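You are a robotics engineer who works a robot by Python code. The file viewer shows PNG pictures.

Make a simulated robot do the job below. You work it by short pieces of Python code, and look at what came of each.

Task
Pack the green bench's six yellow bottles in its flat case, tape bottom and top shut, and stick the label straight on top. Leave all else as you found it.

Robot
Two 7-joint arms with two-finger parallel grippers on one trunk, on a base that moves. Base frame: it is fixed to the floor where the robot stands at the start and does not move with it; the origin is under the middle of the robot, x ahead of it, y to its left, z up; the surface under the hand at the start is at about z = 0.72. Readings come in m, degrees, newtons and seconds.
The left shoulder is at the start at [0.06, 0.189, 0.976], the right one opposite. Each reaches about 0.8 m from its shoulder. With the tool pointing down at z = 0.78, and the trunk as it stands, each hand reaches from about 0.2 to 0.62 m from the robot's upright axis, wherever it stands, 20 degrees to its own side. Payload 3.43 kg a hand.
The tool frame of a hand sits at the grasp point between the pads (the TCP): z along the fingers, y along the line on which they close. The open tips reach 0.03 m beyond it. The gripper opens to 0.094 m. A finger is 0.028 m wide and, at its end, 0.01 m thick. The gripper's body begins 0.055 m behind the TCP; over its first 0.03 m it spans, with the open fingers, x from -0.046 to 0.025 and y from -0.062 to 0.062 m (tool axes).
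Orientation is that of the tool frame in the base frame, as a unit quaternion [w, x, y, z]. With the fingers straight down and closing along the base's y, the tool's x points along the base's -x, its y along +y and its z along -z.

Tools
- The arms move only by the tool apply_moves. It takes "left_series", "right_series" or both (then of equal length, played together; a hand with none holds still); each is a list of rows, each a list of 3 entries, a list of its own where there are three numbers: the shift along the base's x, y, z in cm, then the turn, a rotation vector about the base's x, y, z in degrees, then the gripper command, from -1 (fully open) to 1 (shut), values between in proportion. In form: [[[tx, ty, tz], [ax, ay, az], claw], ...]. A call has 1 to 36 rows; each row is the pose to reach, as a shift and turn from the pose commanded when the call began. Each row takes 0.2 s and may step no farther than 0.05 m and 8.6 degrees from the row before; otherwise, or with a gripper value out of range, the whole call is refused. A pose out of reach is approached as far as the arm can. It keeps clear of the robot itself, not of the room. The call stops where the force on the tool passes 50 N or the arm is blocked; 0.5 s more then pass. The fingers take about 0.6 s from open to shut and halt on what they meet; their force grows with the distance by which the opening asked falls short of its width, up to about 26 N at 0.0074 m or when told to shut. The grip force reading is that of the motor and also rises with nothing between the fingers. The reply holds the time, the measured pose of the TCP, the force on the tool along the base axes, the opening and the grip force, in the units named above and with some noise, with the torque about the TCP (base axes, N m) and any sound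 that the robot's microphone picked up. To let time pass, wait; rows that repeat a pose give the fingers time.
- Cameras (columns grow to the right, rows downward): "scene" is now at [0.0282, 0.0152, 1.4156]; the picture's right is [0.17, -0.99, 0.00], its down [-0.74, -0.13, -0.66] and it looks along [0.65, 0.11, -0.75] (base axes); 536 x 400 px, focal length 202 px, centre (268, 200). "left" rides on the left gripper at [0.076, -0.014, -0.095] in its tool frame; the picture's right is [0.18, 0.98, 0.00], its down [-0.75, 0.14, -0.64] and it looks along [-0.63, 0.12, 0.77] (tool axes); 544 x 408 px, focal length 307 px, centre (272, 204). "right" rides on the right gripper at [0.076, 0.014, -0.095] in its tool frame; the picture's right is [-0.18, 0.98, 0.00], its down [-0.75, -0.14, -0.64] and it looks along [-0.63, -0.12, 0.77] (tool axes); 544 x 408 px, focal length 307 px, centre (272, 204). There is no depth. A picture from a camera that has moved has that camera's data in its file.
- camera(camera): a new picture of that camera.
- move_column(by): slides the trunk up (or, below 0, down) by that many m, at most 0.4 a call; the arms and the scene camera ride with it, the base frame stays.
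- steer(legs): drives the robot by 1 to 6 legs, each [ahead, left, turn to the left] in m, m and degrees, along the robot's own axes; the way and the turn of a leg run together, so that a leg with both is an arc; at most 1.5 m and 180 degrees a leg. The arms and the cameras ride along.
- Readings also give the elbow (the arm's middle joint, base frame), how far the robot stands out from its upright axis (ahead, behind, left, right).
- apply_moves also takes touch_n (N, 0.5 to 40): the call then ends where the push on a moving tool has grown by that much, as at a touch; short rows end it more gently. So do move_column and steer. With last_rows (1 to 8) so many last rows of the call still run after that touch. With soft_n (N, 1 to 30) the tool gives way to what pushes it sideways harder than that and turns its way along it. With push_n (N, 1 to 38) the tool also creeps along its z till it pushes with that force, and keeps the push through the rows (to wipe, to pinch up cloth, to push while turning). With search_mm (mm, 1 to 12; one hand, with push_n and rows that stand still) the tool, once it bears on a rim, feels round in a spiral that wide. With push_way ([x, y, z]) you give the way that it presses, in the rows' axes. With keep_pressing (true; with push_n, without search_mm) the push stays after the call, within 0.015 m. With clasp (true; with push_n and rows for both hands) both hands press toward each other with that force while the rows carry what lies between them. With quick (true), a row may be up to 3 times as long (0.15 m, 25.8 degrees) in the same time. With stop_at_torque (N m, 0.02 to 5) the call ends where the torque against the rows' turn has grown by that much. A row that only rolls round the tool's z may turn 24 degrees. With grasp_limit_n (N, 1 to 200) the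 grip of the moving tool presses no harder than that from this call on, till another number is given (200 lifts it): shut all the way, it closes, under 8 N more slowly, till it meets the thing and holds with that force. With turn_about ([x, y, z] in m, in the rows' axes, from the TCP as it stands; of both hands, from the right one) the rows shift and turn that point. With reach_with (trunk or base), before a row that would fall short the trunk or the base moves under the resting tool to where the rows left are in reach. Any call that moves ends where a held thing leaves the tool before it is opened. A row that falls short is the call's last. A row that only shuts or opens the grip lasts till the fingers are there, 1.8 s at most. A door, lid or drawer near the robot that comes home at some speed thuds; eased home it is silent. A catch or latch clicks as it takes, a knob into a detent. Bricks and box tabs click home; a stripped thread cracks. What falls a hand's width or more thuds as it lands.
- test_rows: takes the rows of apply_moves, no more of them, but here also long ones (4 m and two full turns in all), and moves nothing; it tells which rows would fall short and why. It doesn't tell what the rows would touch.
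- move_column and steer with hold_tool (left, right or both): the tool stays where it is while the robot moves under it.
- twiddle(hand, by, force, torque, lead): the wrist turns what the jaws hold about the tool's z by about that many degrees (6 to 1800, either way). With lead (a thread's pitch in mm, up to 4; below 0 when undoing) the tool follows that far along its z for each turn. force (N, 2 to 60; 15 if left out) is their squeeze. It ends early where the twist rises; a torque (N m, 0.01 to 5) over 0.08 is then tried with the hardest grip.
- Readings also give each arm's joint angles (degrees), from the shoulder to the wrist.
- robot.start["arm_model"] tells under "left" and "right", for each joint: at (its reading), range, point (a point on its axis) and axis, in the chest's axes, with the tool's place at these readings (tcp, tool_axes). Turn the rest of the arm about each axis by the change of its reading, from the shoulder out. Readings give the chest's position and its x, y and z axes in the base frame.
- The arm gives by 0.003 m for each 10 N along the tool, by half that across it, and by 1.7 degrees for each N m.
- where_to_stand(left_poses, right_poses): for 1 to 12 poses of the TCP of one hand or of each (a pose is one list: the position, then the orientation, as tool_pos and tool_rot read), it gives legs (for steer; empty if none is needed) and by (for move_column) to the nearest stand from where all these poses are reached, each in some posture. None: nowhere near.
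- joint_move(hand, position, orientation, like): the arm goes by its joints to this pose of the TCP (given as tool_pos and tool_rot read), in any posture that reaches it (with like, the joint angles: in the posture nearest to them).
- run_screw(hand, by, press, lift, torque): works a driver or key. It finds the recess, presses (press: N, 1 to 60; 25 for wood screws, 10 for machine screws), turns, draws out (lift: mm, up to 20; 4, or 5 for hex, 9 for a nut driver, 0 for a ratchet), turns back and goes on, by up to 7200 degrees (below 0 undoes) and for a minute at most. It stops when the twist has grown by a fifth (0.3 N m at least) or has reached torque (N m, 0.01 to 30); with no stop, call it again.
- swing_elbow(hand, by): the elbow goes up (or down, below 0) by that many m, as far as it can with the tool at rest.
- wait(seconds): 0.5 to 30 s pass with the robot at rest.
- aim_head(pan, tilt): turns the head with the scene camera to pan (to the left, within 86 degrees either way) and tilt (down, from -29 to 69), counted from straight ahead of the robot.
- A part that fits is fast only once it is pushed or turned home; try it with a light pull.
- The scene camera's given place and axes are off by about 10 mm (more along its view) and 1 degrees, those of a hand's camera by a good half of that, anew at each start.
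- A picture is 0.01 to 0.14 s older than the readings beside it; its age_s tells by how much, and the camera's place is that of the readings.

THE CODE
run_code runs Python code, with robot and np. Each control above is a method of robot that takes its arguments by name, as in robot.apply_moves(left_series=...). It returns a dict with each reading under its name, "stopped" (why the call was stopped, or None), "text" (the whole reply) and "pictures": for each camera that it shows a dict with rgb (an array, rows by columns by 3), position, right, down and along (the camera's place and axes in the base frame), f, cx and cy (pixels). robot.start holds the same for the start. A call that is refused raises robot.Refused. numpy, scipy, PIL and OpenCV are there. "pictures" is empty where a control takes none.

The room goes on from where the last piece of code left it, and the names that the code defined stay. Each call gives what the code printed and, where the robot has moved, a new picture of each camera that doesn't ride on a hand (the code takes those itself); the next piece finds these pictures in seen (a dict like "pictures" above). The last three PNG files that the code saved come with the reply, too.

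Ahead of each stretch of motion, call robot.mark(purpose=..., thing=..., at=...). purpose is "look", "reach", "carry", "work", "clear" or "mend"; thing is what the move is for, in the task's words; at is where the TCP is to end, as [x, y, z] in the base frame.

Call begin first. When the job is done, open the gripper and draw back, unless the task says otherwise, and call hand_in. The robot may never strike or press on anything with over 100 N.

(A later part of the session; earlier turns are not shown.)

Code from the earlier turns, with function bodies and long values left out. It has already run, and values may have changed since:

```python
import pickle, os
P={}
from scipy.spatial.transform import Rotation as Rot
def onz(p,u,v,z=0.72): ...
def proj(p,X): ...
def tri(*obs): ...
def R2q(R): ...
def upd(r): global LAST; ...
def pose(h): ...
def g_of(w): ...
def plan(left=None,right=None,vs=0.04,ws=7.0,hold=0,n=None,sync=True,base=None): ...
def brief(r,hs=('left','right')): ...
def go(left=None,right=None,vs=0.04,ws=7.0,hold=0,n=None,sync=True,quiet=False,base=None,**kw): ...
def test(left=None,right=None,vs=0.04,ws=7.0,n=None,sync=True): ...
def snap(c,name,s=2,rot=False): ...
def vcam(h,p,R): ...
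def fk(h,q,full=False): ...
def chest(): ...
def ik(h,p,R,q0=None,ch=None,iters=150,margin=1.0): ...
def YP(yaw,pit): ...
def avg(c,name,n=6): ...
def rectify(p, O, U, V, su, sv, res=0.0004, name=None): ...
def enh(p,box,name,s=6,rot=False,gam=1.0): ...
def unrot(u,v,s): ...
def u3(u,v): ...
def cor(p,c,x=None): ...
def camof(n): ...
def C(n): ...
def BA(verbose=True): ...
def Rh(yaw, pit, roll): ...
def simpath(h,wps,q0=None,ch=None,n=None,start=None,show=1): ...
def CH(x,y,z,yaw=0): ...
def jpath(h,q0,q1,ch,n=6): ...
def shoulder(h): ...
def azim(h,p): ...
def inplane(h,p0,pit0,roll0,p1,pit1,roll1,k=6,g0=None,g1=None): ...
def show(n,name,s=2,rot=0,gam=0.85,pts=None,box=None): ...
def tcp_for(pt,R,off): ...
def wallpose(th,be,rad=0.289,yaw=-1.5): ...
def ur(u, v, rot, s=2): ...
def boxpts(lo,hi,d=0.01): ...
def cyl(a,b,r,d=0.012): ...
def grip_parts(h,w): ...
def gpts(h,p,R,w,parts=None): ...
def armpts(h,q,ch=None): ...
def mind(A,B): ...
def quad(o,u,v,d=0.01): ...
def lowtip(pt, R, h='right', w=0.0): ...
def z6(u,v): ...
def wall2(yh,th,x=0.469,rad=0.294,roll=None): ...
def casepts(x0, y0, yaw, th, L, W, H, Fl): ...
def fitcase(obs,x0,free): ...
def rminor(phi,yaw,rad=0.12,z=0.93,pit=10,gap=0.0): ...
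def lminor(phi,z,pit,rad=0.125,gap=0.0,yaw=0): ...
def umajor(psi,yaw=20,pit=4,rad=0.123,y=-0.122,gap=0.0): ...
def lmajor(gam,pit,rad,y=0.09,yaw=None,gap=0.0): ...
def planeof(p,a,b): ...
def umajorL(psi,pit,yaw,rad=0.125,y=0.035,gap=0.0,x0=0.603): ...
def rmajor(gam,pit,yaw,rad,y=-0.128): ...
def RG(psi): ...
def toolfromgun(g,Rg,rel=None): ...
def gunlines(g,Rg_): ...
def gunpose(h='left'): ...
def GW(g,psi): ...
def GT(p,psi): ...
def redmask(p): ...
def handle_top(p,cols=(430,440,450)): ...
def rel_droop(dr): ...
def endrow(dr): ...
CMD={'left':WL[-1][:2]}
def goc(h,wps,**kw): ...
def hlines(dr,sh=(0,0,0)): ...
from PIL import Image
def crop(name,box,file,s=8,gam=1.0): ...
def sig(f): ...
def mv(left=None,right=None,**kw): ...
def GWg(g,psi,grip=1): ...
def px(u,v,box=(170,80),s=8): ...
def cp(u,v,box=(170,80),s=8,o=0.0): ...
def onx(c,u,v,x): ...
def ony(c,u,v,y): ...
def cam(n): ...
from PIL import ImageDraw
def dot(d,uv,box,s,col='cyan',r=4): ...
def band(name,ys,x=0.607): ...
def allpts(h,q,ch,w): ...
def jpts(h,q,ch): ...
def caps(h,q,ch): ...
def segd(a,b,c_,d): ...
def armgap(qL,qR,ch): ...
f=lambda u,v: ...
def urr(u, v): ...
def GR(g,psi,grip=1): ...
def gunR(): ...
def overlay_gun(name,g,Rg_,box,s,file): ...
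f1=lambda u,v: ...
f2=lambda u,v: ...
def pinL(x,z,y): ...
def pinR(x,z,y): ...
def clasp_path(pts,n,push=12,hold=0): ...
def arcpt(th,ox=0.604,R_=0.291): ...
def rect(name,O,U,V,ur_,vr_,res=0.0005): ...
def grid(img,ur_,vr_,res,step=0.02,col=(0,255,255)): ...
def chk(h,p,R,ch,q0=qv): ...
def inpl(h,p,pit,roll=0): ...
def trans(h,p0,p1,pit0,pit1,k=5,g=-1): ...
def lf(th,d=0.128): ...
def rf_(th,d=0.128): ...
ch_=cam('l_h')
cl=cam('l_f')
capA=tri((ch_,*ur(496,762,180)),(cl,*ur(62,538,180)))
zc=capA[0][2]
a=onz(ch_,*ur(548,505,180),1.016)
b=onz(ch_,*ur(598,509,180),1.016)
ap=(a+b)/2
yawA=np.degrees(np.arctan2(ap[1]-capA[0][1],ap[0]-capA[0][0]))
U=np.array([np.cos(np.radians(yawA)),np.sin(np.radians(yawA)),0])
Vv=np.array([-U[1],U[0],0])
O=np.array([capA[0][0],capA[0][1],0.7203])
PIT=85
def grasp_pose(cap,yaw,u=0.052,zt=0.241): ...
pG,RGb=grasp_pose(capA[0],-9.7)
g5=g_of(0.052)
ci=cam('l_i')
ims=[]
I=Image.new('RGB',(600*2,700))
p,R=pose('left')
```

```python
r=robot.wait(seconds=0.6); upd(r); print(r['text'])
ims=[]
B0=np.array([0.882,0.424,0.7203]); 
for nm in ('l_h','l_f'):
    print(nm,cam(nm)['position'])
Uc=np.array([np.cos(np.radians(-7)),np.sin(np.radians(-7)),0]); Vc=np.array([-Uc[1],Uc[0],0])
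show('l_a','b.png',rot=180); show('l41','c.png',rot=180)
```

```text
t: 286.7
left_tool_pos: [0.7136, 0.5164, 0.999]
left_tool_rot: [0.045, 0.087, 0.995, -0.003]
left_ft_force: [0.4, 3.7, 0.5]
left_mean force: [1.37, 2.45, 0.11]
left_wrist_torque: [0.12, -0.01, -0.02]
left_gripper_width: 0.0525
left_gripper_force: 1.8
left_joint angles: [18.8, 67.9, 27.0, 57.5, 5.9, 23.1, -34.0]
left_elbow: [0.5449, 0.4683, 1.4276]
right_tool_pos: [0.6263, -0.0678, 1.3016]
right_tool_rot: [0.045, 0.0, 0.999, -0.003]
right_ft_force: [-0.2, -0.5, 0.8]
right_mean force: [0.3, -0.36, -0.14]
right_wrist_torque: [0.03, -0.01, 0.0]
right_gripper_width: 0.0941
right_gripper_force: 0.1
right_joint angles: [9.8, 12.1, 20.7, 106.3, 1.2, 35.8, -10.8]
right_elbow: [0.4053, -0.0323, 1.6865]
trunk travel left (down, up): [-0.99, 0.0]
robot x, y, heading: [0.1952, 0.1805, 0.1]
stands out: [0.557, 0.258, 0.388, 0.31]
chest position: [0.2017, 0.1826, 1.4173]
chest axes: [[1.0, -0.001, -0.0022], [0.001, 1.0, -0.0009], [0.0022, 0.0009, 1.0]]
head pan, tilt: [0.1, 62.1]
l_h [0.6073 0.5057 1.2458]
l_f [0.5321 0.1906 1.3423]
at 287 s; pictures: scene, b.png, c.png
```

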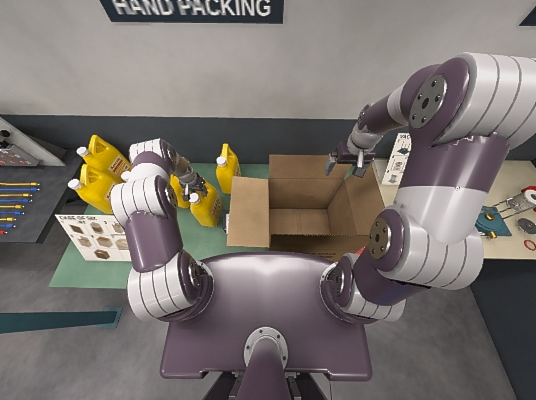

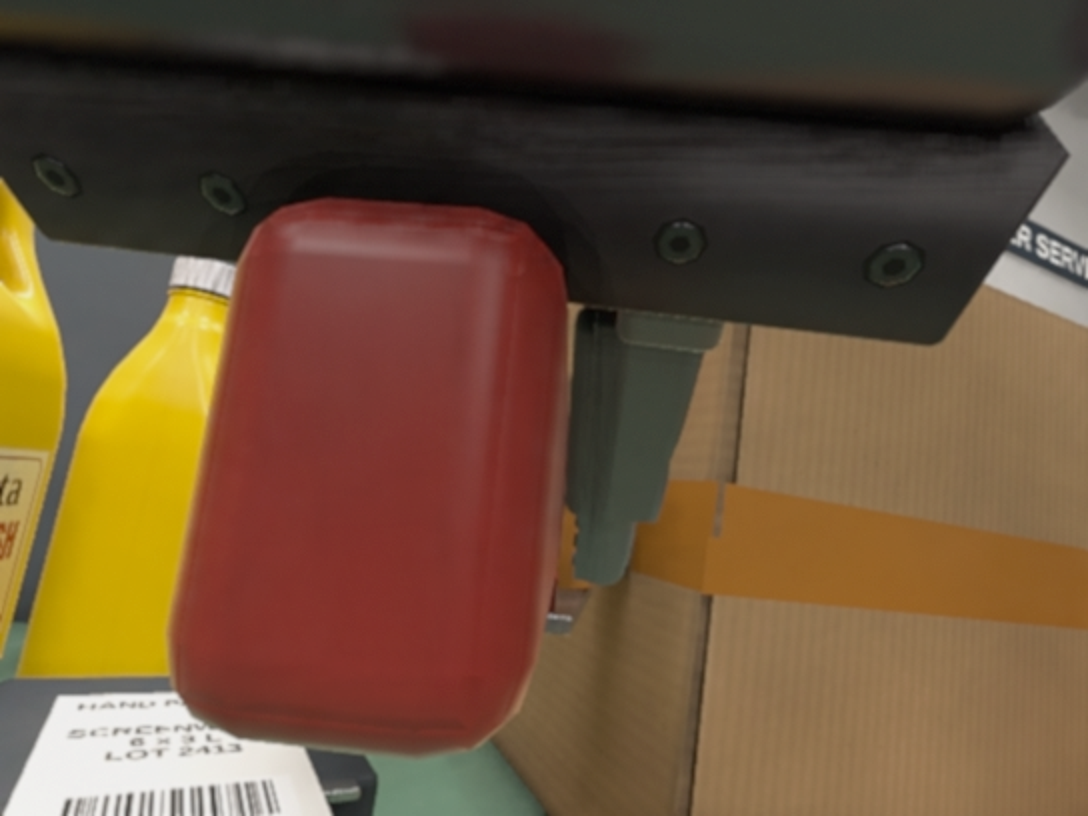

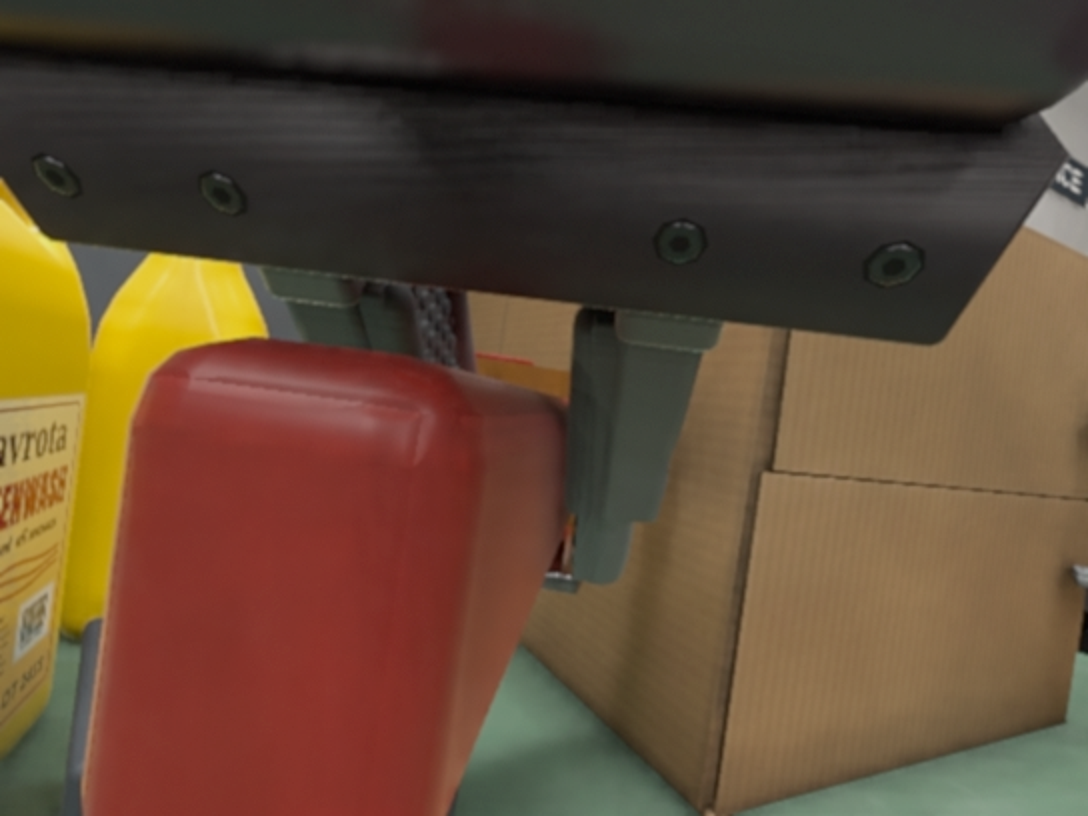

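```python
pG,RGb=grasp_pose((0.6665,0.5243),-9.7,u=0.057,zt=0.2525)
CMD.pop('left',None)
r=mv(left=[(pG,RGb,g5)],n=1,quiet=True)
r=mv(left=[(pG,RGb,1)],n=1,hold=3)
avg('left','l_j',2); show('l_j','a.png',rot=180)
```

```text
t 288.7 stopped: None
left pos [0.7189 0.5147 1.0043] z [ 0.085 -0.011 -0.996] y [0.165 0.986 0.003] F [0.1, 3.8, 0.0] T [0.14, 0.02, -0.01] w 0.0487 gf 25.5 q [18.4, 68.2, 26.1, 56.8, 5.2, 24.4, -32.5]
  | left joints allow a turn about the tool's z of: [140.0, -200.0]
  | robot x, y, heading: [0.1952, 0.1805, 0.1]
  | chest position: [0.2016, 0.1827, 1.4173]
at 289 s; pictures: scene, a.png
```

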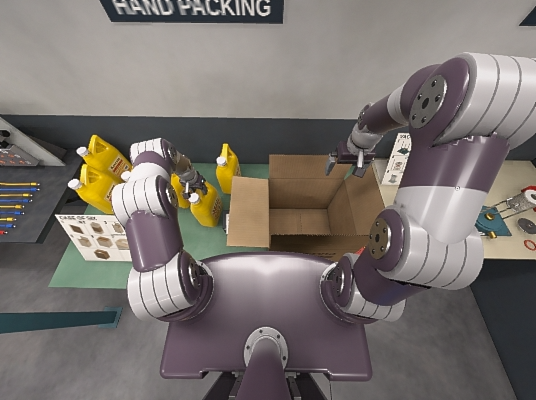

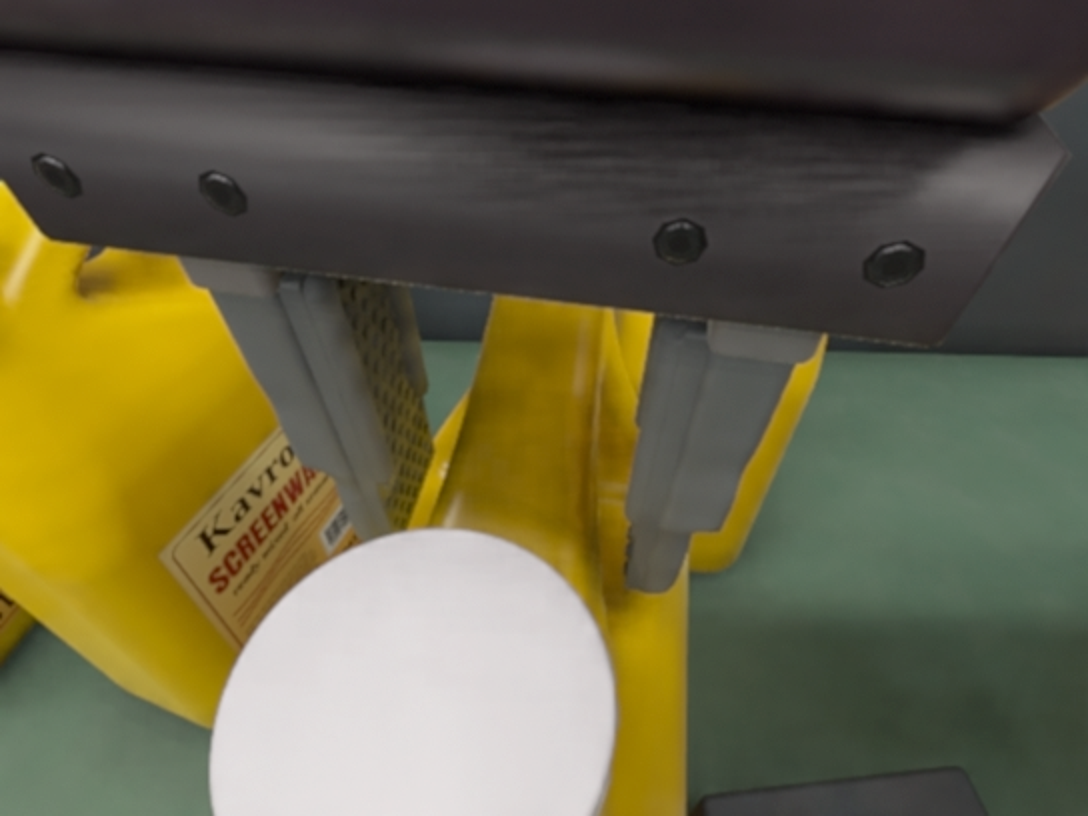

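```python
robot.mark(purpose='carry',thing='yellow bottle',at=list(pG+[0,0,0.012]))
r=mv(left=[(pG+[0,0,0.006],RGb,1)],n=2,hold=2)
print([l for l in r['text'].split('\n') if 'left_mean' in l])
r=mv(left=[(pG+[0,0,0.012],RGb,1)],n=2,hold=2)
print([l for l in r['text'].split('\n') if 'left_mean' in l])
avg('left','l_k',2); show('l_k','a.png',rot=180)
```

```text
t 290.1 stopped: None
left pos [0.7202 0.5158 1.0168] z [ 0.081 -0.011 -0.997] y [0.165 0.986 0.003] F [-3.2, 4.3, 13.4] T [0.2, 0.03, -0.05] w 0.0414 gf 24.8 q [18.3, 66.9, 25.8, 57.5, 4.7, 25.6, -32.0]
  | left joints allow a turn about the tool's z of: [140.0, -200.0]
  | robot x, y, heading: [0.1951, 0.1805, 0.2]
  | chest position: [0.1989, 0.1822, 1.4181]
['left_mean force: [-0.42, 3.75, 8.61]']
t 291.0 stopped: None
left pos [0.7211 0.5149 1.0208] z [ 0.091 -0.014 -0.996] y [0.168 0.986 0.002] F [-1.8, 2.8, 10.1] T [0.17, -0.08, -0.07] w 0.0375 gf 22.4 q [18.5, 65.6, 26.3, 58.4, 5.6, 25.2, -33.2]
  | left joints allow a turn about the tool's z of: [140.0, -200.0]
  | robot x, y, heading: [0.1952, 0.1805, 0.1]
  | chest position: [0.1994, 0.1825, 1.418]
['left_mean force: [-1.23, 3.55, 9.21]']
at 291 s; pictures: scene, a.png
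```

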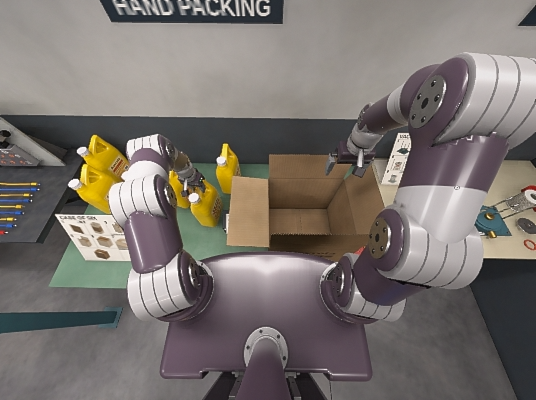

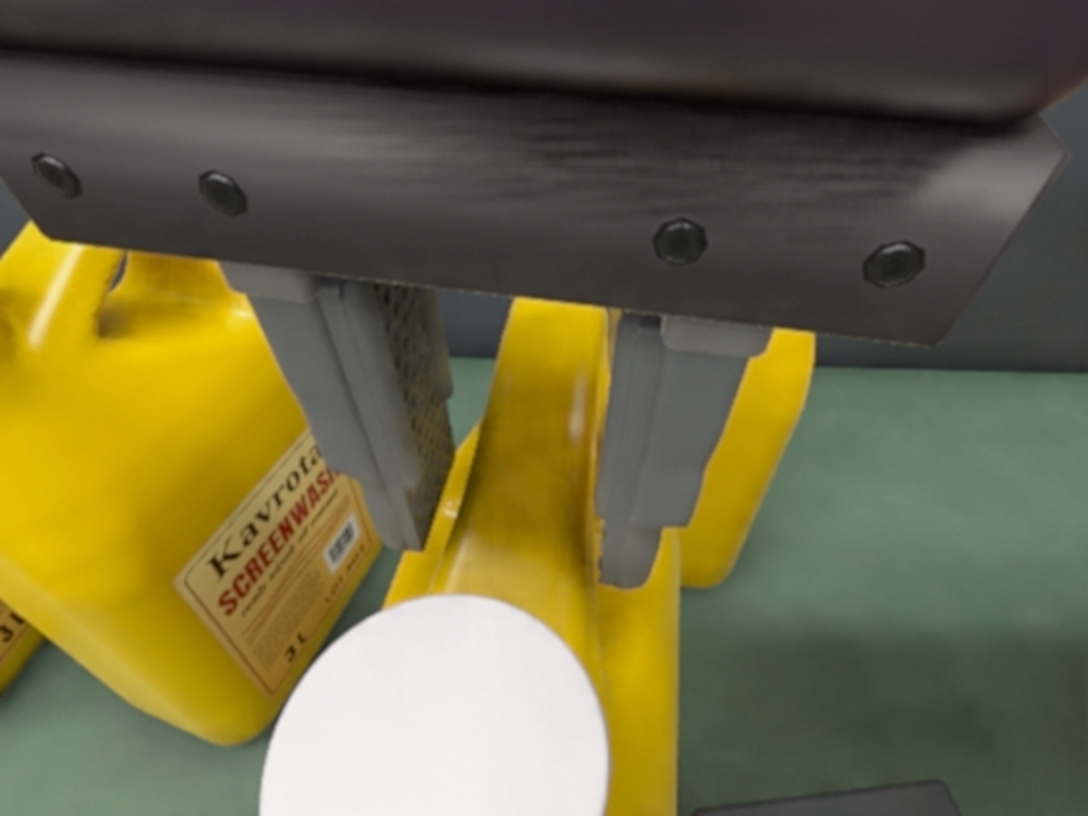

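```python
pC,RGb=grasp_pose((0.6665,0.5248),-9.7,u=0.001,zt=0.271)
p,R=pose('left'); CMD.pop('left',None)
g62=g_of(0.064)
robot.mark(purpose='mend',thing='yellow bottle',at=list(pC))
r=mv(left=[(p+[0,0,-0.002],RGb,g62)],n=1,quiet=True)
r=mv(left=[(pC,RGb,g62)],vs=0.025,quiet=True)
r=mv(left=[(pC,RGb,1)],n=1,hold=3)
robot.mark(purpose='carry',thing='yellow bottle',at=list(pC+[0,0,0.012]))
r=mv(left=[(pC+[0,0,0.006],RGb,1)],n=2,hold=2)
print([l for l in r['text'].split('\n') if 'left_mean' in l])
r=mv(left=[(pC+[0,0,0.012],RGb,1)],n=2,hold=2)
print([l for l in r['text'].split('\n') if 'left_mean' in l])
avg('left','l_k',2); show('l_k','a.png',rot=180)
```

```text
t 294.6 stopped: None
left pos [0.6619 0.5241 1.0167] z [ 0.077 -0.014 -0.997] y [ 0.166  0.986 -0.001] F [-0.8, 1.4, 0.6] T [0.05, 0.04, -0.04] w 0.0462 gf 25.6 q [22.1, 57.1, 34.3, 68.7, 8.9, 16.1, -40.1]
  | left joints allow a turn about the tool's z of: [130.0, -210.0]
  | robot x, y, heading: [0.1952, 0.1805, 0.1]
  | chest position: [0.2009, 0.1831, 1.4168]
t 295.5 stopped: None
left pos [0.662  0.5241 1.0169] z [ 0.071 -0.014 -0.997] y [ 0.17   0.986 -0.002] F [0.8, -0.2, -16.8] T [0.14, 0.15, -0.12] w 0.0457 gf 25.1 q [22.0, 56.8, 34.3, 69.1, 8.0, 16.2, -39.2]
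  | left joints allow a turn about the tool's z of: [130.0, -210.0]
  | robot x, y, heading: [0.1952, 0.1805, 0.1]
  | chest position: [0.2031, 0.1828, 1.4168]
['left_mean force: [1.09, 0.87, -16.56]']
t 296.5 stopped: None
left pos [0.6619 0.5238 1.0205] z [ 0.069 -0.014 -0.998] y [ 0.168  0.986 -0.002] F [2.4, -1.2, -25.2] T [0.11, 0.21, -0.05] w 0.0453 gf 23.8 q [22.0, 55.9, 34.4, 69.9, 7.7, 16.3, -38.9]
  | left joints allow a turn about the tool's z of: [130.0, -210.0]
  | robot x, y, heading: [0.1952, 0.1805, 0.1]
  | chest position: [0.2036, 0.1848, 1.4161]
['left_mean force: [1.17, -0.71, -24.65]']
at 296 s; pictures: scene, a.png
```

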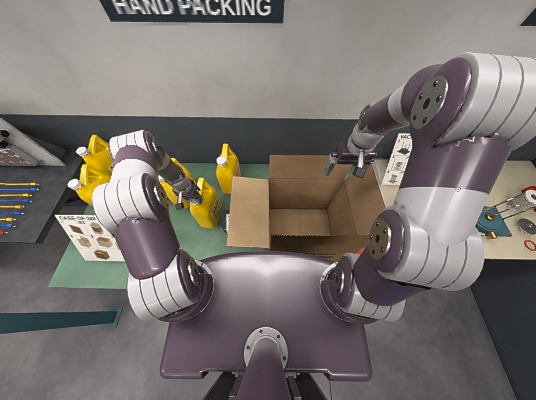

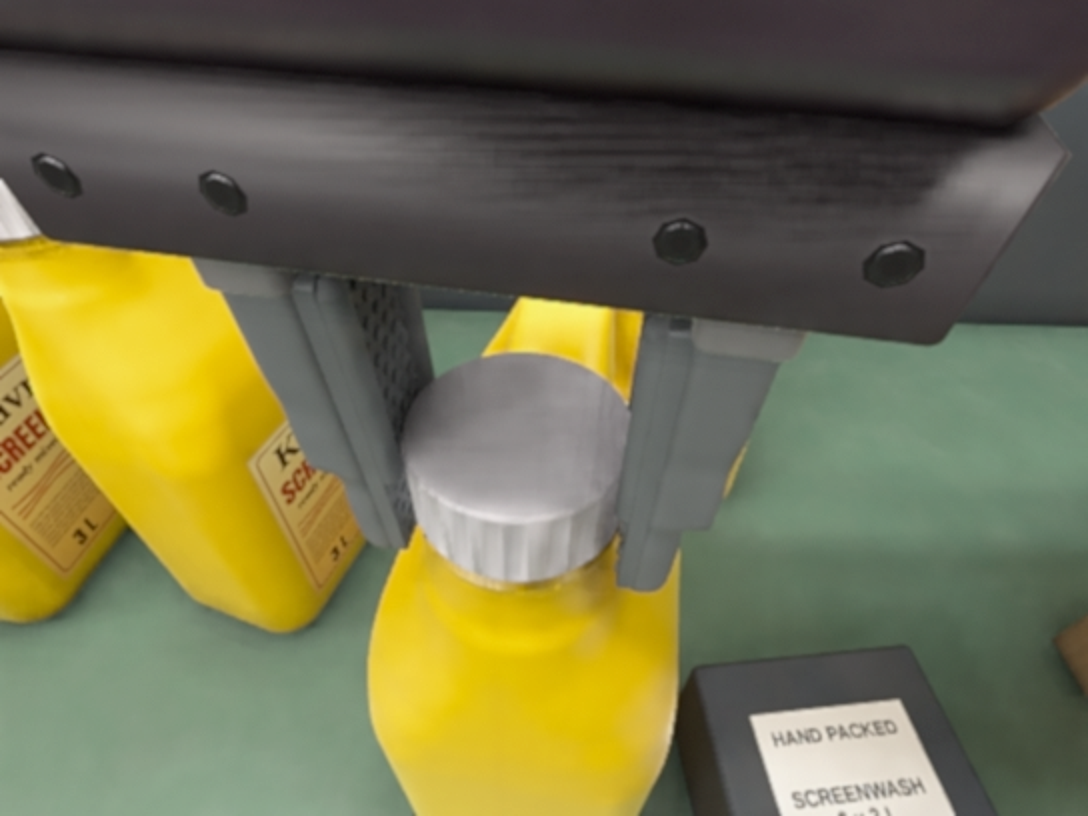

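```python
r=mv(left=[(pC+[0,0,0.028],RGb,1)],n=3,hold=2)
print([l for l in r['text'].split('\n') if 'left_mean' in l])
avg('left','l_k',1); show('l_k','a.png',rot=180); avg('scene','s_k',1); crop('s_k',(160,150,250,250),'b.png',9,0.8)
```

```text
t 297.8 stopped: None
left pos [0.6636 0.5241 1.0439] z [ 0.079 -0.019 -0.997] y [ 0.166  0.986 -0.005] F [0.2, 0.2, -31.2] T [-0.03, -0.09, -0.01] w 0.0445 gf 21.7 q [22.2, 51.3, 35.0, 72.9, 9.0, 16.9, -40.2]
  | left joints allow a turn about the tool's z of: [130.0, -210.0]
  | robot x, y, heading: [0.1951, 0.1805, 0.1]
  | chest position: [0.2047, 0.1844, 1.4167]
['left_mean force: [-0.25, -0.3, -29.28]']
at 298 s; pictures: scene, a.png, b.png
```

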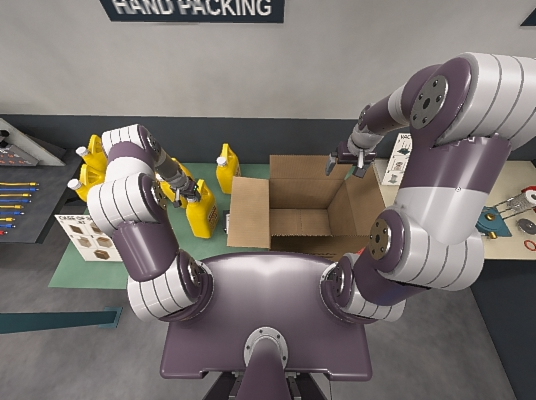

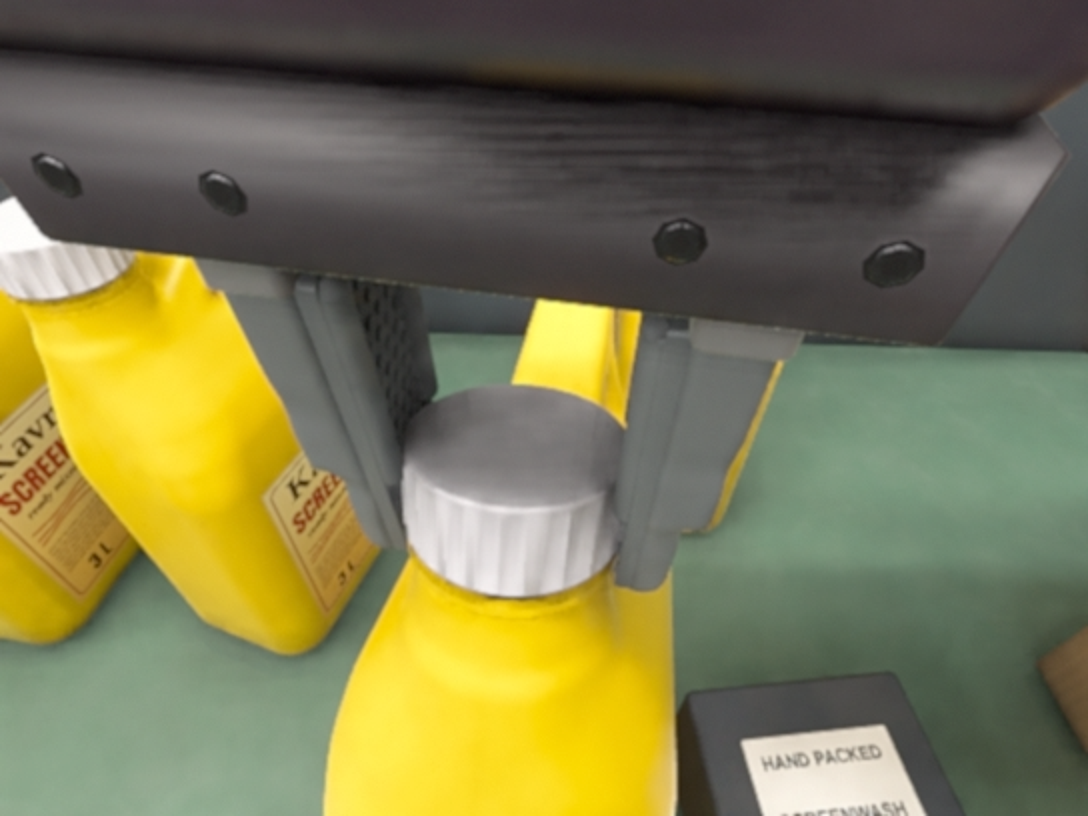

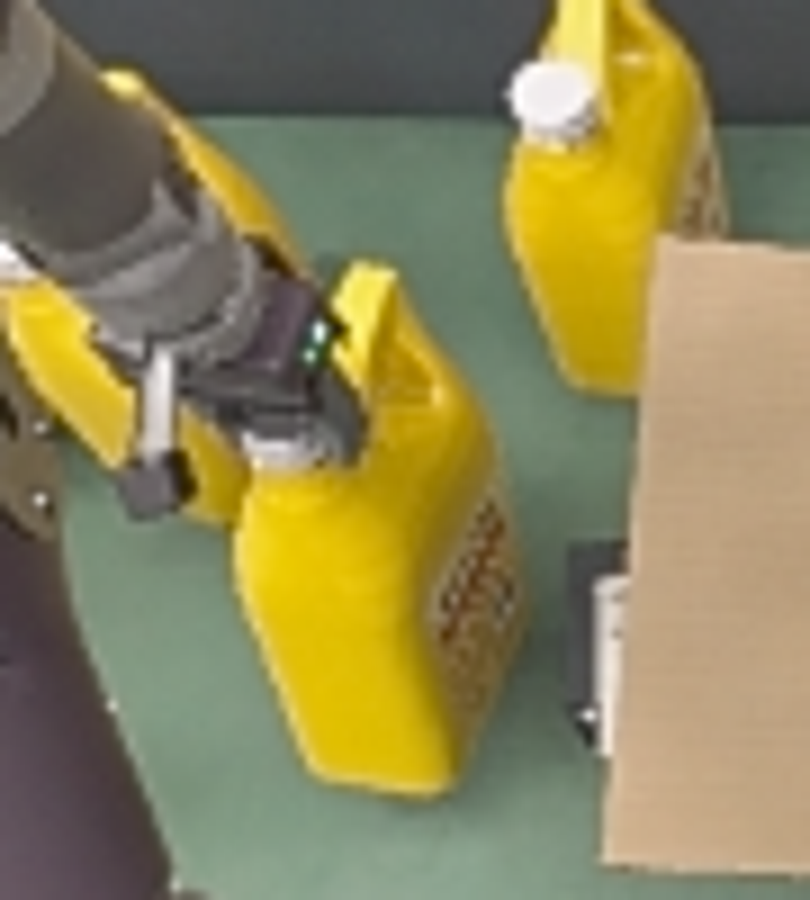

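```python
r=mv(left=[(pC+[0,0,0.045],RGb,1)],n=3,hold=1)
avg('left','l_k1',1); avg('scene','s_k1',1)
r=robot.wait(seconds=2.0); upd(r); brief(r,('left',)); print([l for l in r['text'].split('\n') if 'left_mean' in l])
avg('left','l_k2',1); avg('scene','s_k2',1)
I=Image.new('RGB',(1200,600))
for i,nm in enumerate(('l_k1','l_k2')):
    crop(nm,(215,80,365,230),'t.png',4,0.9); I.paste(Image.open('t.png').rotate(180),(600*i,0))
I.save('a.png')
I=Image.new('RGB',(1080,700))
for i,nm in enumerate(('s_k1','s_k2')):
    crop(nm,(175,170,229,240),'t.png',10,0.9); I.paste(Image.open('t.png'),(540*i,0))
I.save('b.png')
```

```text
t 300.2 stopped: None
left pos [0.6615 0.5222 1.0627] z [ 0.077 -0.018 -0.997] y [ 0.166  0.986 -0.005] F [0.0, 0.2, -30.4] T [-0.03, 0.04, -0.01] w 0.0441 gf 21.8 q [22.0, 48.0, 35.1, 75.4, 8.3, 17.8, -39.2]
  | left joints allow a turn about the tool's z of: [130.0, -210.0]
  | robot x, y, heading: [0.1952, 0.1805, 0.1]
  | chest position: [0.2049, 0.1842, 1.4168]
t 302.2 stopped: None
left pos [0.6616 0.5225 1.0625] z [ 0.077 -0.016 -0.997] y [ 0.166  0.986 -0.003] F [0.5, -0.4, -31.3] T [0.0, 0.0, 0.01] w 0.0441 gf 21.6 q [22.0, 48.0, 35.0, 75.3, 8.1, 17.8, -39.1]
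  | robot x, y, heading: [0.1952, 0.1805, 0.1]
  | chest position: [0.205, 0.1843, 1.4168]
['left_mean force: [-0.13, -0.09, -30.63]']
at 302 s; pictures: scene, a.png, t.png, b.png
```

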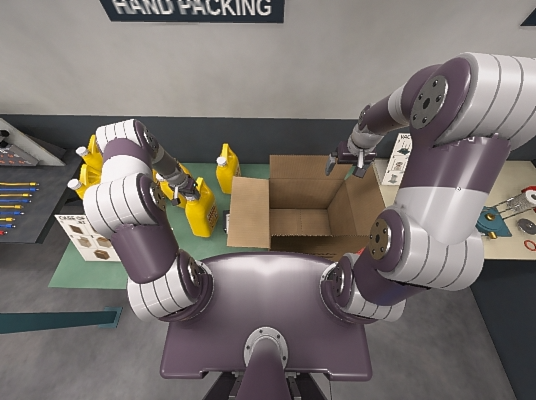

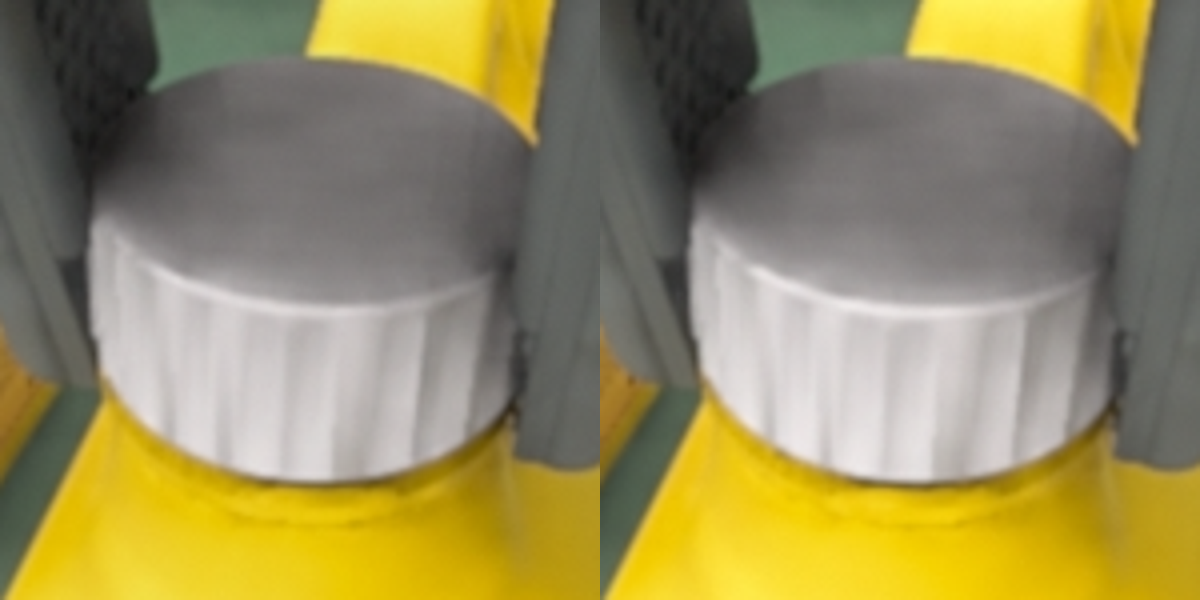

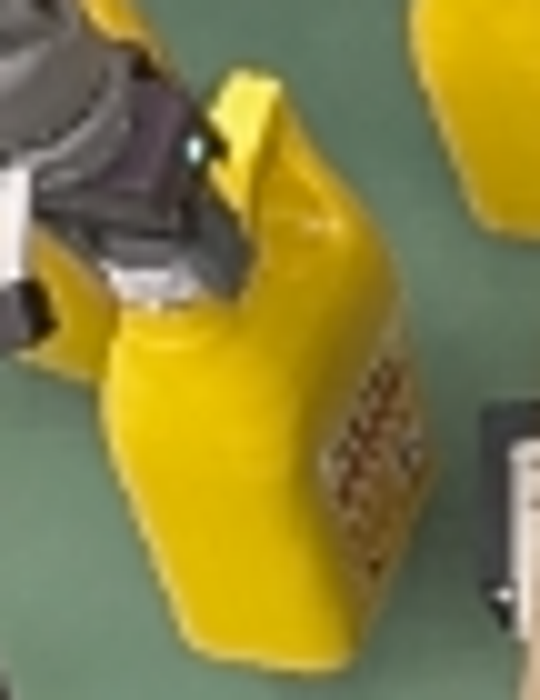

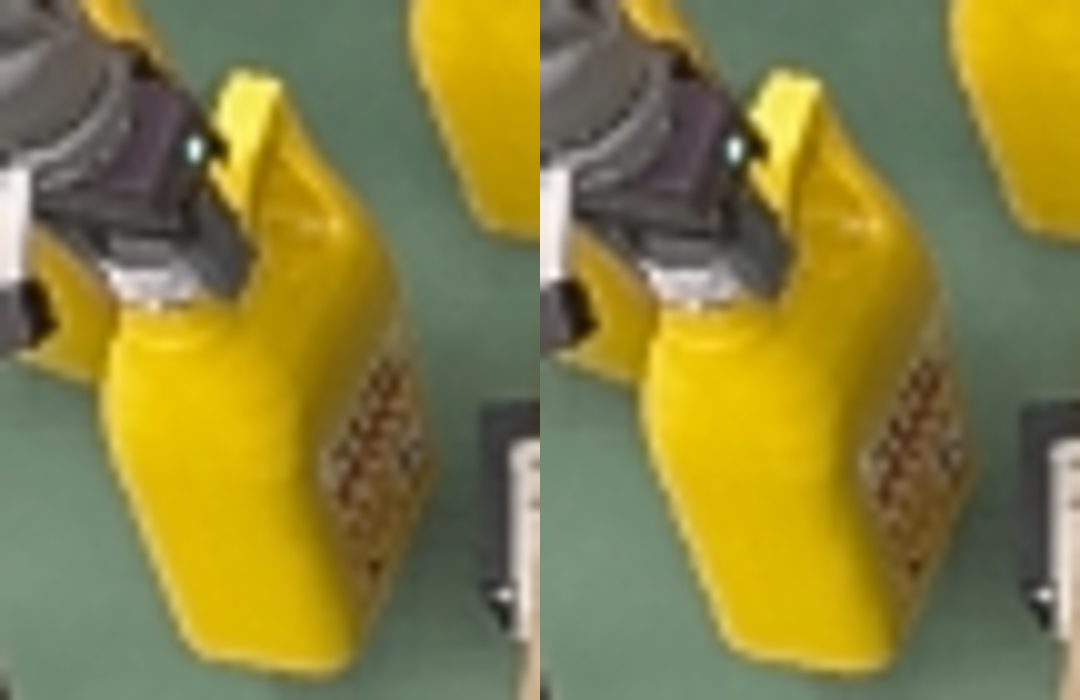

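```python
c=cam('s_k2'); p,R=pose('left')
def botpts(piv,yaw,tilt):
    Rb=Rot.from_euler('z',yaw,degrees=True)*Rot.from_euler('y',tilt,degrees=True)
    return lambda q: np.array(piv)+Rb.apply(np.array(q,float)-[0,0,-0.013])
BOTM=[[0.108,0,0],[0.108,0.012,0],[0.108,-0.012,0]]
for z in (-0.292,-0.10):
    for u,v in ((-0.027,0.035),(-0.027,-0.035),(-0.015,-0.05),(0.11,-0.05),(0.123,-0.035),(0.123,0.035),(0.11,0.05),(-0.015,0.05)): BOTM.append([u,v,z])
for u,z in ((-0.006,-0.136),(0.105,-0.136),(-0.006,-0.272),(0.105,-0.272)): BOTM.append([u,-0.05,z])
BOTM=np.array(BOTM)
piv=p+R.apply([0,0,0.015]); print(piv)
I=Image.new('RGB',(1080,700)); box=(175,170,229,240)
for i,tl in enumerate((12,16)):
    crop('s_k2',box,'t.png',10,0.9); J=Image.open('t.png'); d=ImageDraw.Draw(J); f=botpts(piv,-9.7,tl)
    for q in BOTM: dot(d,proj(c,f(q)),box,10,'blue',3)
    I.paste(J,(540*i,0))
I.save('a.png'); os.remove('t.png')
c=cam('s_g')
f=lambda u,v:(150+u/5,110+v/5)
print('far crease',onz(c,*f(409,267),1.044),onz(c,*f(765,268),1.044),'near',onz(c,*f(373,585),1.044),onz(c,*f(805,590),1.044))
print('tops',[onz(c,*f(u,v),1.206).round(3) for u,v in ((378,143),(794,146),(336,496),(840,502))])
print('left flap tip',[ (onz(c,*f(u,v),z).round(3)) for u,v in ((230,256),(166,570)) for z in (1.09,1.10)])
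```

```text
[0.6628 0.5223 1.0475]
far crease [0.7543 0.1795 1.044 ] [ 0.7566 -0.1683  1.044 ] near [0.425 0.178 1.044] [ 0.4242 -0.1772  1.044 ]
tops [array([0.756, 0.18 , 1.206]), array([ 0.756, -0.168,  1.206]), array([0.428, 0.173, 1.206]), array([ 0.427, -0.171,  1.206])]
left flap tip [array([0.729, 0.336, 1.09 ]), array([0.721, 0.331, 1.1  ]), array([0.419, 0.33 , 1.09 ]), array([0.415, 0.326, 1.1  ])]
at 302 s; pictures: a.png
```

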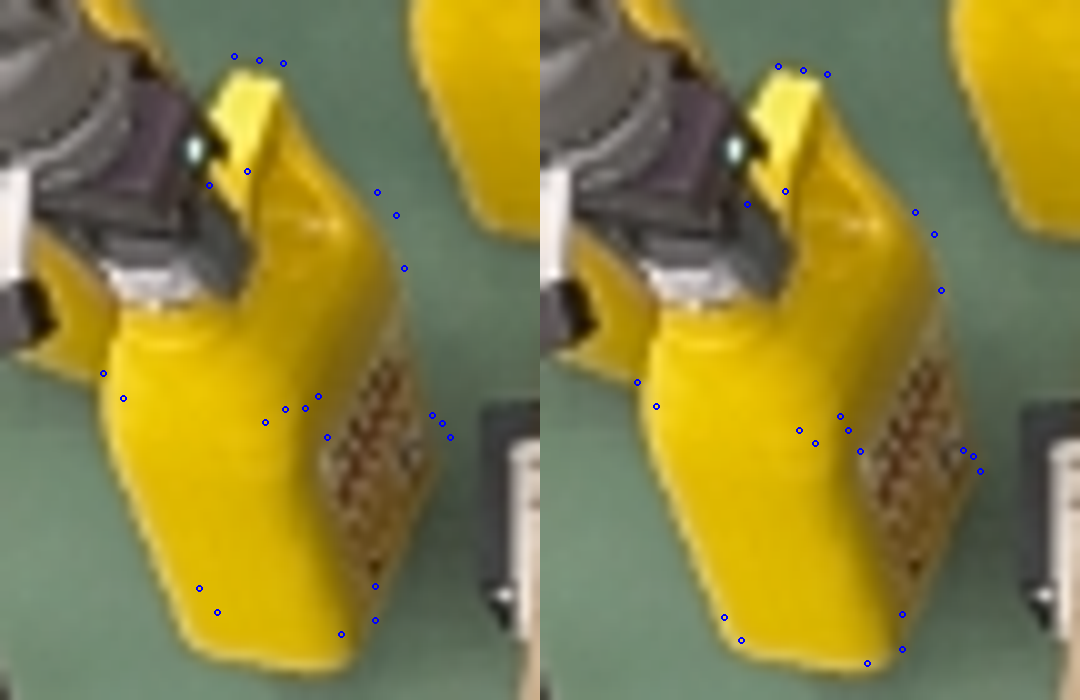

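```python
def RIP(p,pit,yaw,sh):
    # tool leans in the arm's plane; the wanted yaw is made by a roll about the tool's z
    az=np.degrees(np.arctan2(p[1]-sh[1],p[0]-sh[0]))
    return Rh(az,pit,0)*Rot.from_euler('z',-(yaw-az),degrees=True)
R_=RIP([0.6,0.1],85,0,[0.2,0.0]); print(R_.apply([0,1,0]),R_.apply([0,0,1]))
ch=CH(0.115,-0.189+0.01,1.417)
for z in (1.43,):
  for r_ in (0.28,0.32,0.36,0.40,0.44,0.48):
    out=None
    for pt in np.arange(90,59,-1):
        o=chk('left',[0.174+r_,0.01,z],Rh(0,pt,0),ch,np.array([0,0,10,90,0,50,0.]))
        if o[1]<0.0005 and o[2]<0.2: out=(pt,o[0]); break
    print(z,r_,out)
bx,by=0.11,-0.06
ch=CH(bx+0.004,by,1.417); shR=np.array([bx+0.063,by-0.189]); shL=np.array([bx+0.063,by+0.189])
def nf(th,pit,d=0.125,y=-0.11,sh=shR):
    a=np.radians(th); tip=np.array([0.428-d*np.sin(a)+0.010*np.cos(min(a,np.pi/2)),y,1.044+d*np.cos(a)])
    R=RIP(tip,pit,0,sh); return (tip-R.apply([0,0,0.03]),R,g_of(0.04))
for th,pt in ((0,88),(30,90),(60,95),(90,100),(122,98)):
    p,R,_=nf(th,pt); print(th,p.round(3),chk('right',p,R,ch,np.array([-20,10,30,110,0,20,20.])))
```

```text
[-0.0009  0.9998  0.0211] [ 0.0846  0.0211 -0.9962]
1.43 0.28 (np.int64(84), [0, 1, -12, 131, 0, 54, 0])
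1.43 0.32 (np.int64(83), [0, 1, 1, 117, 0, 54, 0])
1.43 0.36 (np.int64(82), [0, 10, -5, 113, 0, 54, 0])
1.43 0.4 (np.int64(80), [0, 13, 0, 103, 0, 54, 0])
1.43 0.44 (np.int64(78), [0, 23, -9, 100, 0, 54, 0])
1.43 0.48 (np.int64(75), [0, 23, 2, 86, 0, 54, 0])
0 [ 0.437 -0.11   1.199] ([-28, 13, 36, 114, 0, 15, 28], 0.0, 0.0)
30 [ 0.374 -0.11   1.182] ([-35, 9, 41, 121, 0, 9, 35], 0.0, 0.0)
60 [ 0.327 -0.108  1.136] ([-43, 17, 45, 120, 0, 3, 43], 0.0, 0.0)
90 [ 0.307 -0.106  1.074] ([-47, 31, 49, 110, -11, 0, 58], 0.0001, 0.0)
122 [ 0.325 -0.107  1.007] ([-43, 38, 62, 90, -2, -2, 45], 0.0, 0.0)
at 302 s; pictures: none, as the robot has not moved
```

```python
CMD.pop('left',None); p,R=pose('left'); sh=shoulder('left')
top=np.array([0.655,0.43,1.432])
w=[(p+[0,0,0.08],R,1),(np.array([0.657,0.46,1.30]),RIP([0.657,0.46],81,-3,sh),1),(top,RIP(top,79,0,sh),1)]
test(left=w)
robot.mark(purpose='carry',thing='yellow bottle',at=[0.46,0.117,1.026])
r=mv(left=w,vs=0.035)
avg('left','l_k1',1)
r=robot.steer(legs=[[-0.085,-0.313,0]]); upd(r); CMD.clear(); brief(r,('left',))
avg('left','l_k3',1); avg('scene','s_k3',2)
def capcmp(names,file='a.png'):
    I=Image.new('RGB',(450*len(names),450))
    for i,nm in enumerate(names):
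        im=Image.fromarray(np.clip(P[nm]['rgb'],0,255).astype(np.uint8)).crop((215,80,365,230)).resize((450,450),Image.BICUBIC).rotate(180); I.paste(im,(450*i,0))
    I.save(file)
capcmp(['l_k2','l_k1','l_k3']); show('s_k3','b.png')
```

```text
10 rows: every row is in reach
t 304.9 stopped: None
left pos [0.6539 0.4299 1.4313] z [ 0.177  0.02  -0.984] y [0.   1.   0.02] F [-0.5, -0.6, -30.2] T [-0.16, 0.12, 0.03] w 0.0445 gf 21.7 q [8.8, 6.1, 11.1, 97.5, 0.4, 54.8, -9.1]
  | left joints allow a turn about the tool's z of: [160.0, -180.0]
  | robot x, y, heading: [0.1951, 0.1804, 0.1]
  | chest position: [0.2042, 0.1819, 1.4165]
t 317.1 stopped: None
left pos [0.5701 0.116  1.4339] z [ 0.183  0.026 -0.983] y [-0.002  1.     0.026] F [-0.9, -0.9, -29.6] T [-0.17, 0.06, 0.01] w 0.0445 gf 21.9 q [8.7, 6.2, 10.6, 98.0, 0.2, 54.3, -8.8]
  | robot x, y, heading: [0.1154, -0.1325, 0.1]
  | chest position: [0.1187, -0.1307, 1.4171]
at 317 s; pictures: scene, a.png, b.png
```

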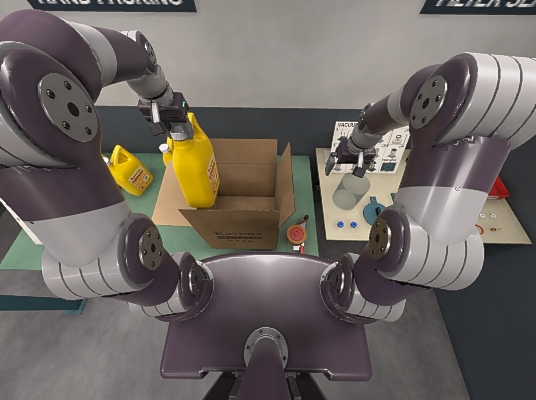

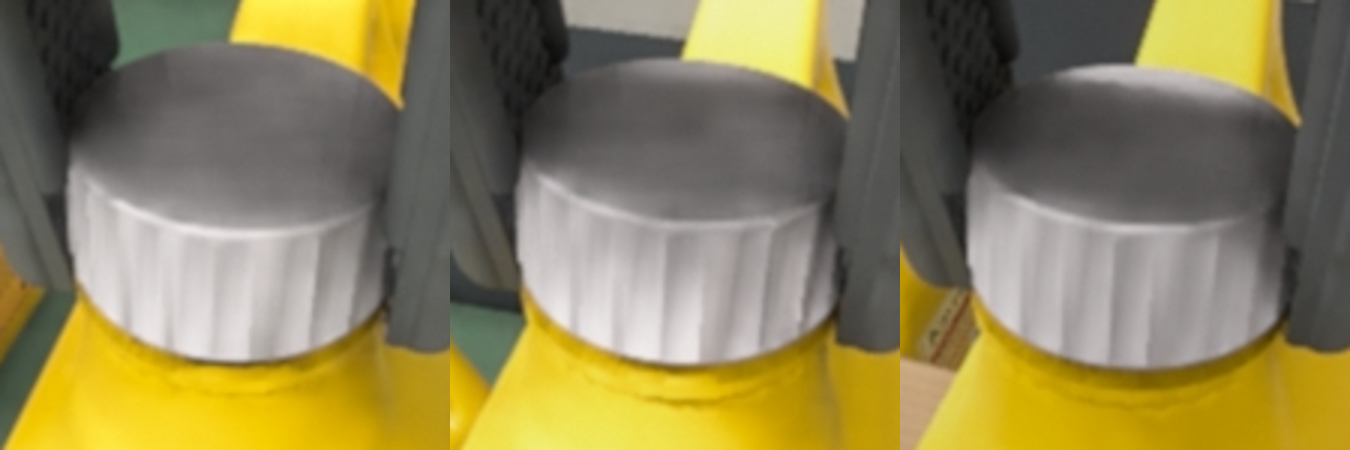

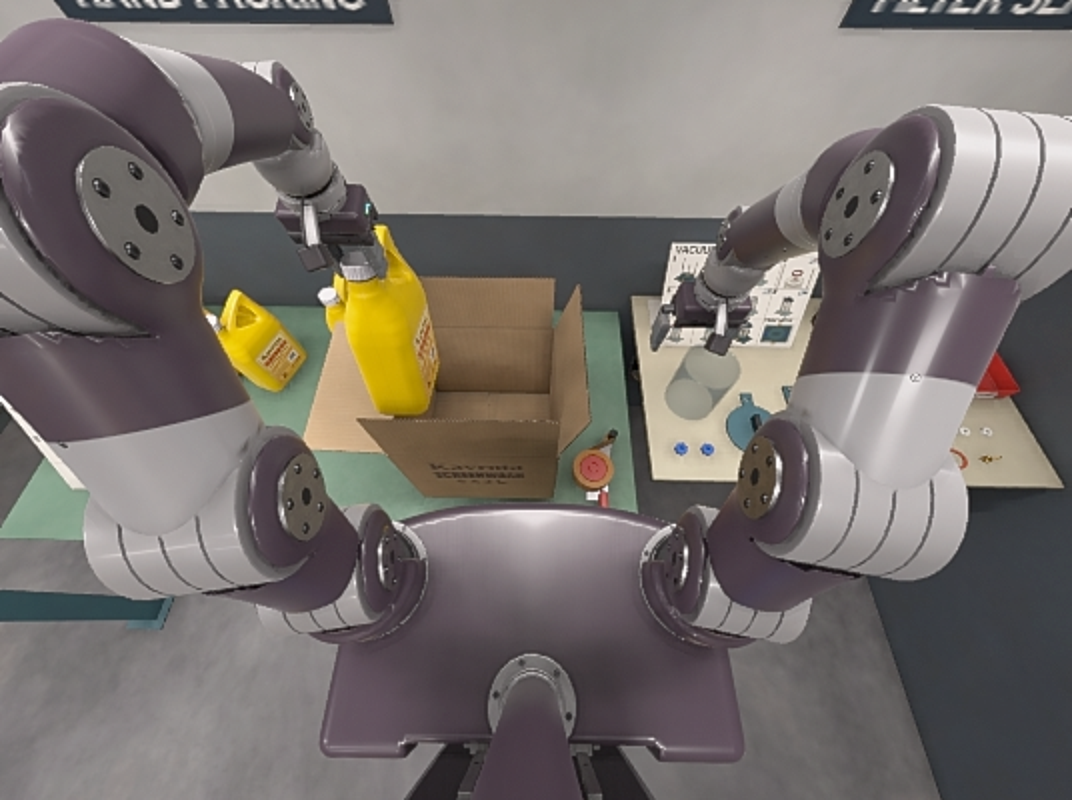

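```python
def hang(tilt=17):
    p,R=pose('left'); piv=p+R.apply([0,0,0.016]); yv=R.apply([0,1,0])
    xv=np.cross(yv,[0,0,1]); xv/=np.linalg.norm(xv); zv=np.cross(xv,yv)
    Rb=Rot.from_matrix(np.c_[xv,yv,zv])*Rot.from_euler('y',tilt,degrees=True)
    return lambda q: piv+Rb.apply(np.array(q,float)-[0,0,-0.013])
CASE=[(0.426,0.178),(0.425,-0.175),(0.757,-0.169),(0.756,0.182)]
def ov_bottle(name,box,s,file,tilt=17):
    c=cam(name); crop(name,box,file,s,0.8); J=Image.open(file); d=ImageDraw.Draw(J); f=hang(tilt)
    for q in BOTM: dot(d,proj(c,f(q)),box,s,'blue',3)
    for x,y in CASE:
        for z in (1.044,1.206): dot(d,proj(c,np.array([x,y,z])),box,s,'red',3)
    J.save(file)
ov_bottle('s_k3',(150,100,310,260),6,'a.png')
f=hang(); print(np.array([f(q) for q in BOTM[3:11]]).round(3))
```

```text
[[0.466 0.158 1.16 ]
 [0.466 0.088 1.158]
 [0.477 0.073 1.155]
 [0.597 0.074 1.118]
 [0.609 0.089 1.115]
 [0.609 0.159 1.116]
 [0.597 0.174 1.121]
 [0.477 0.173 1.157]]
at 317 s; pictures: a.png
```

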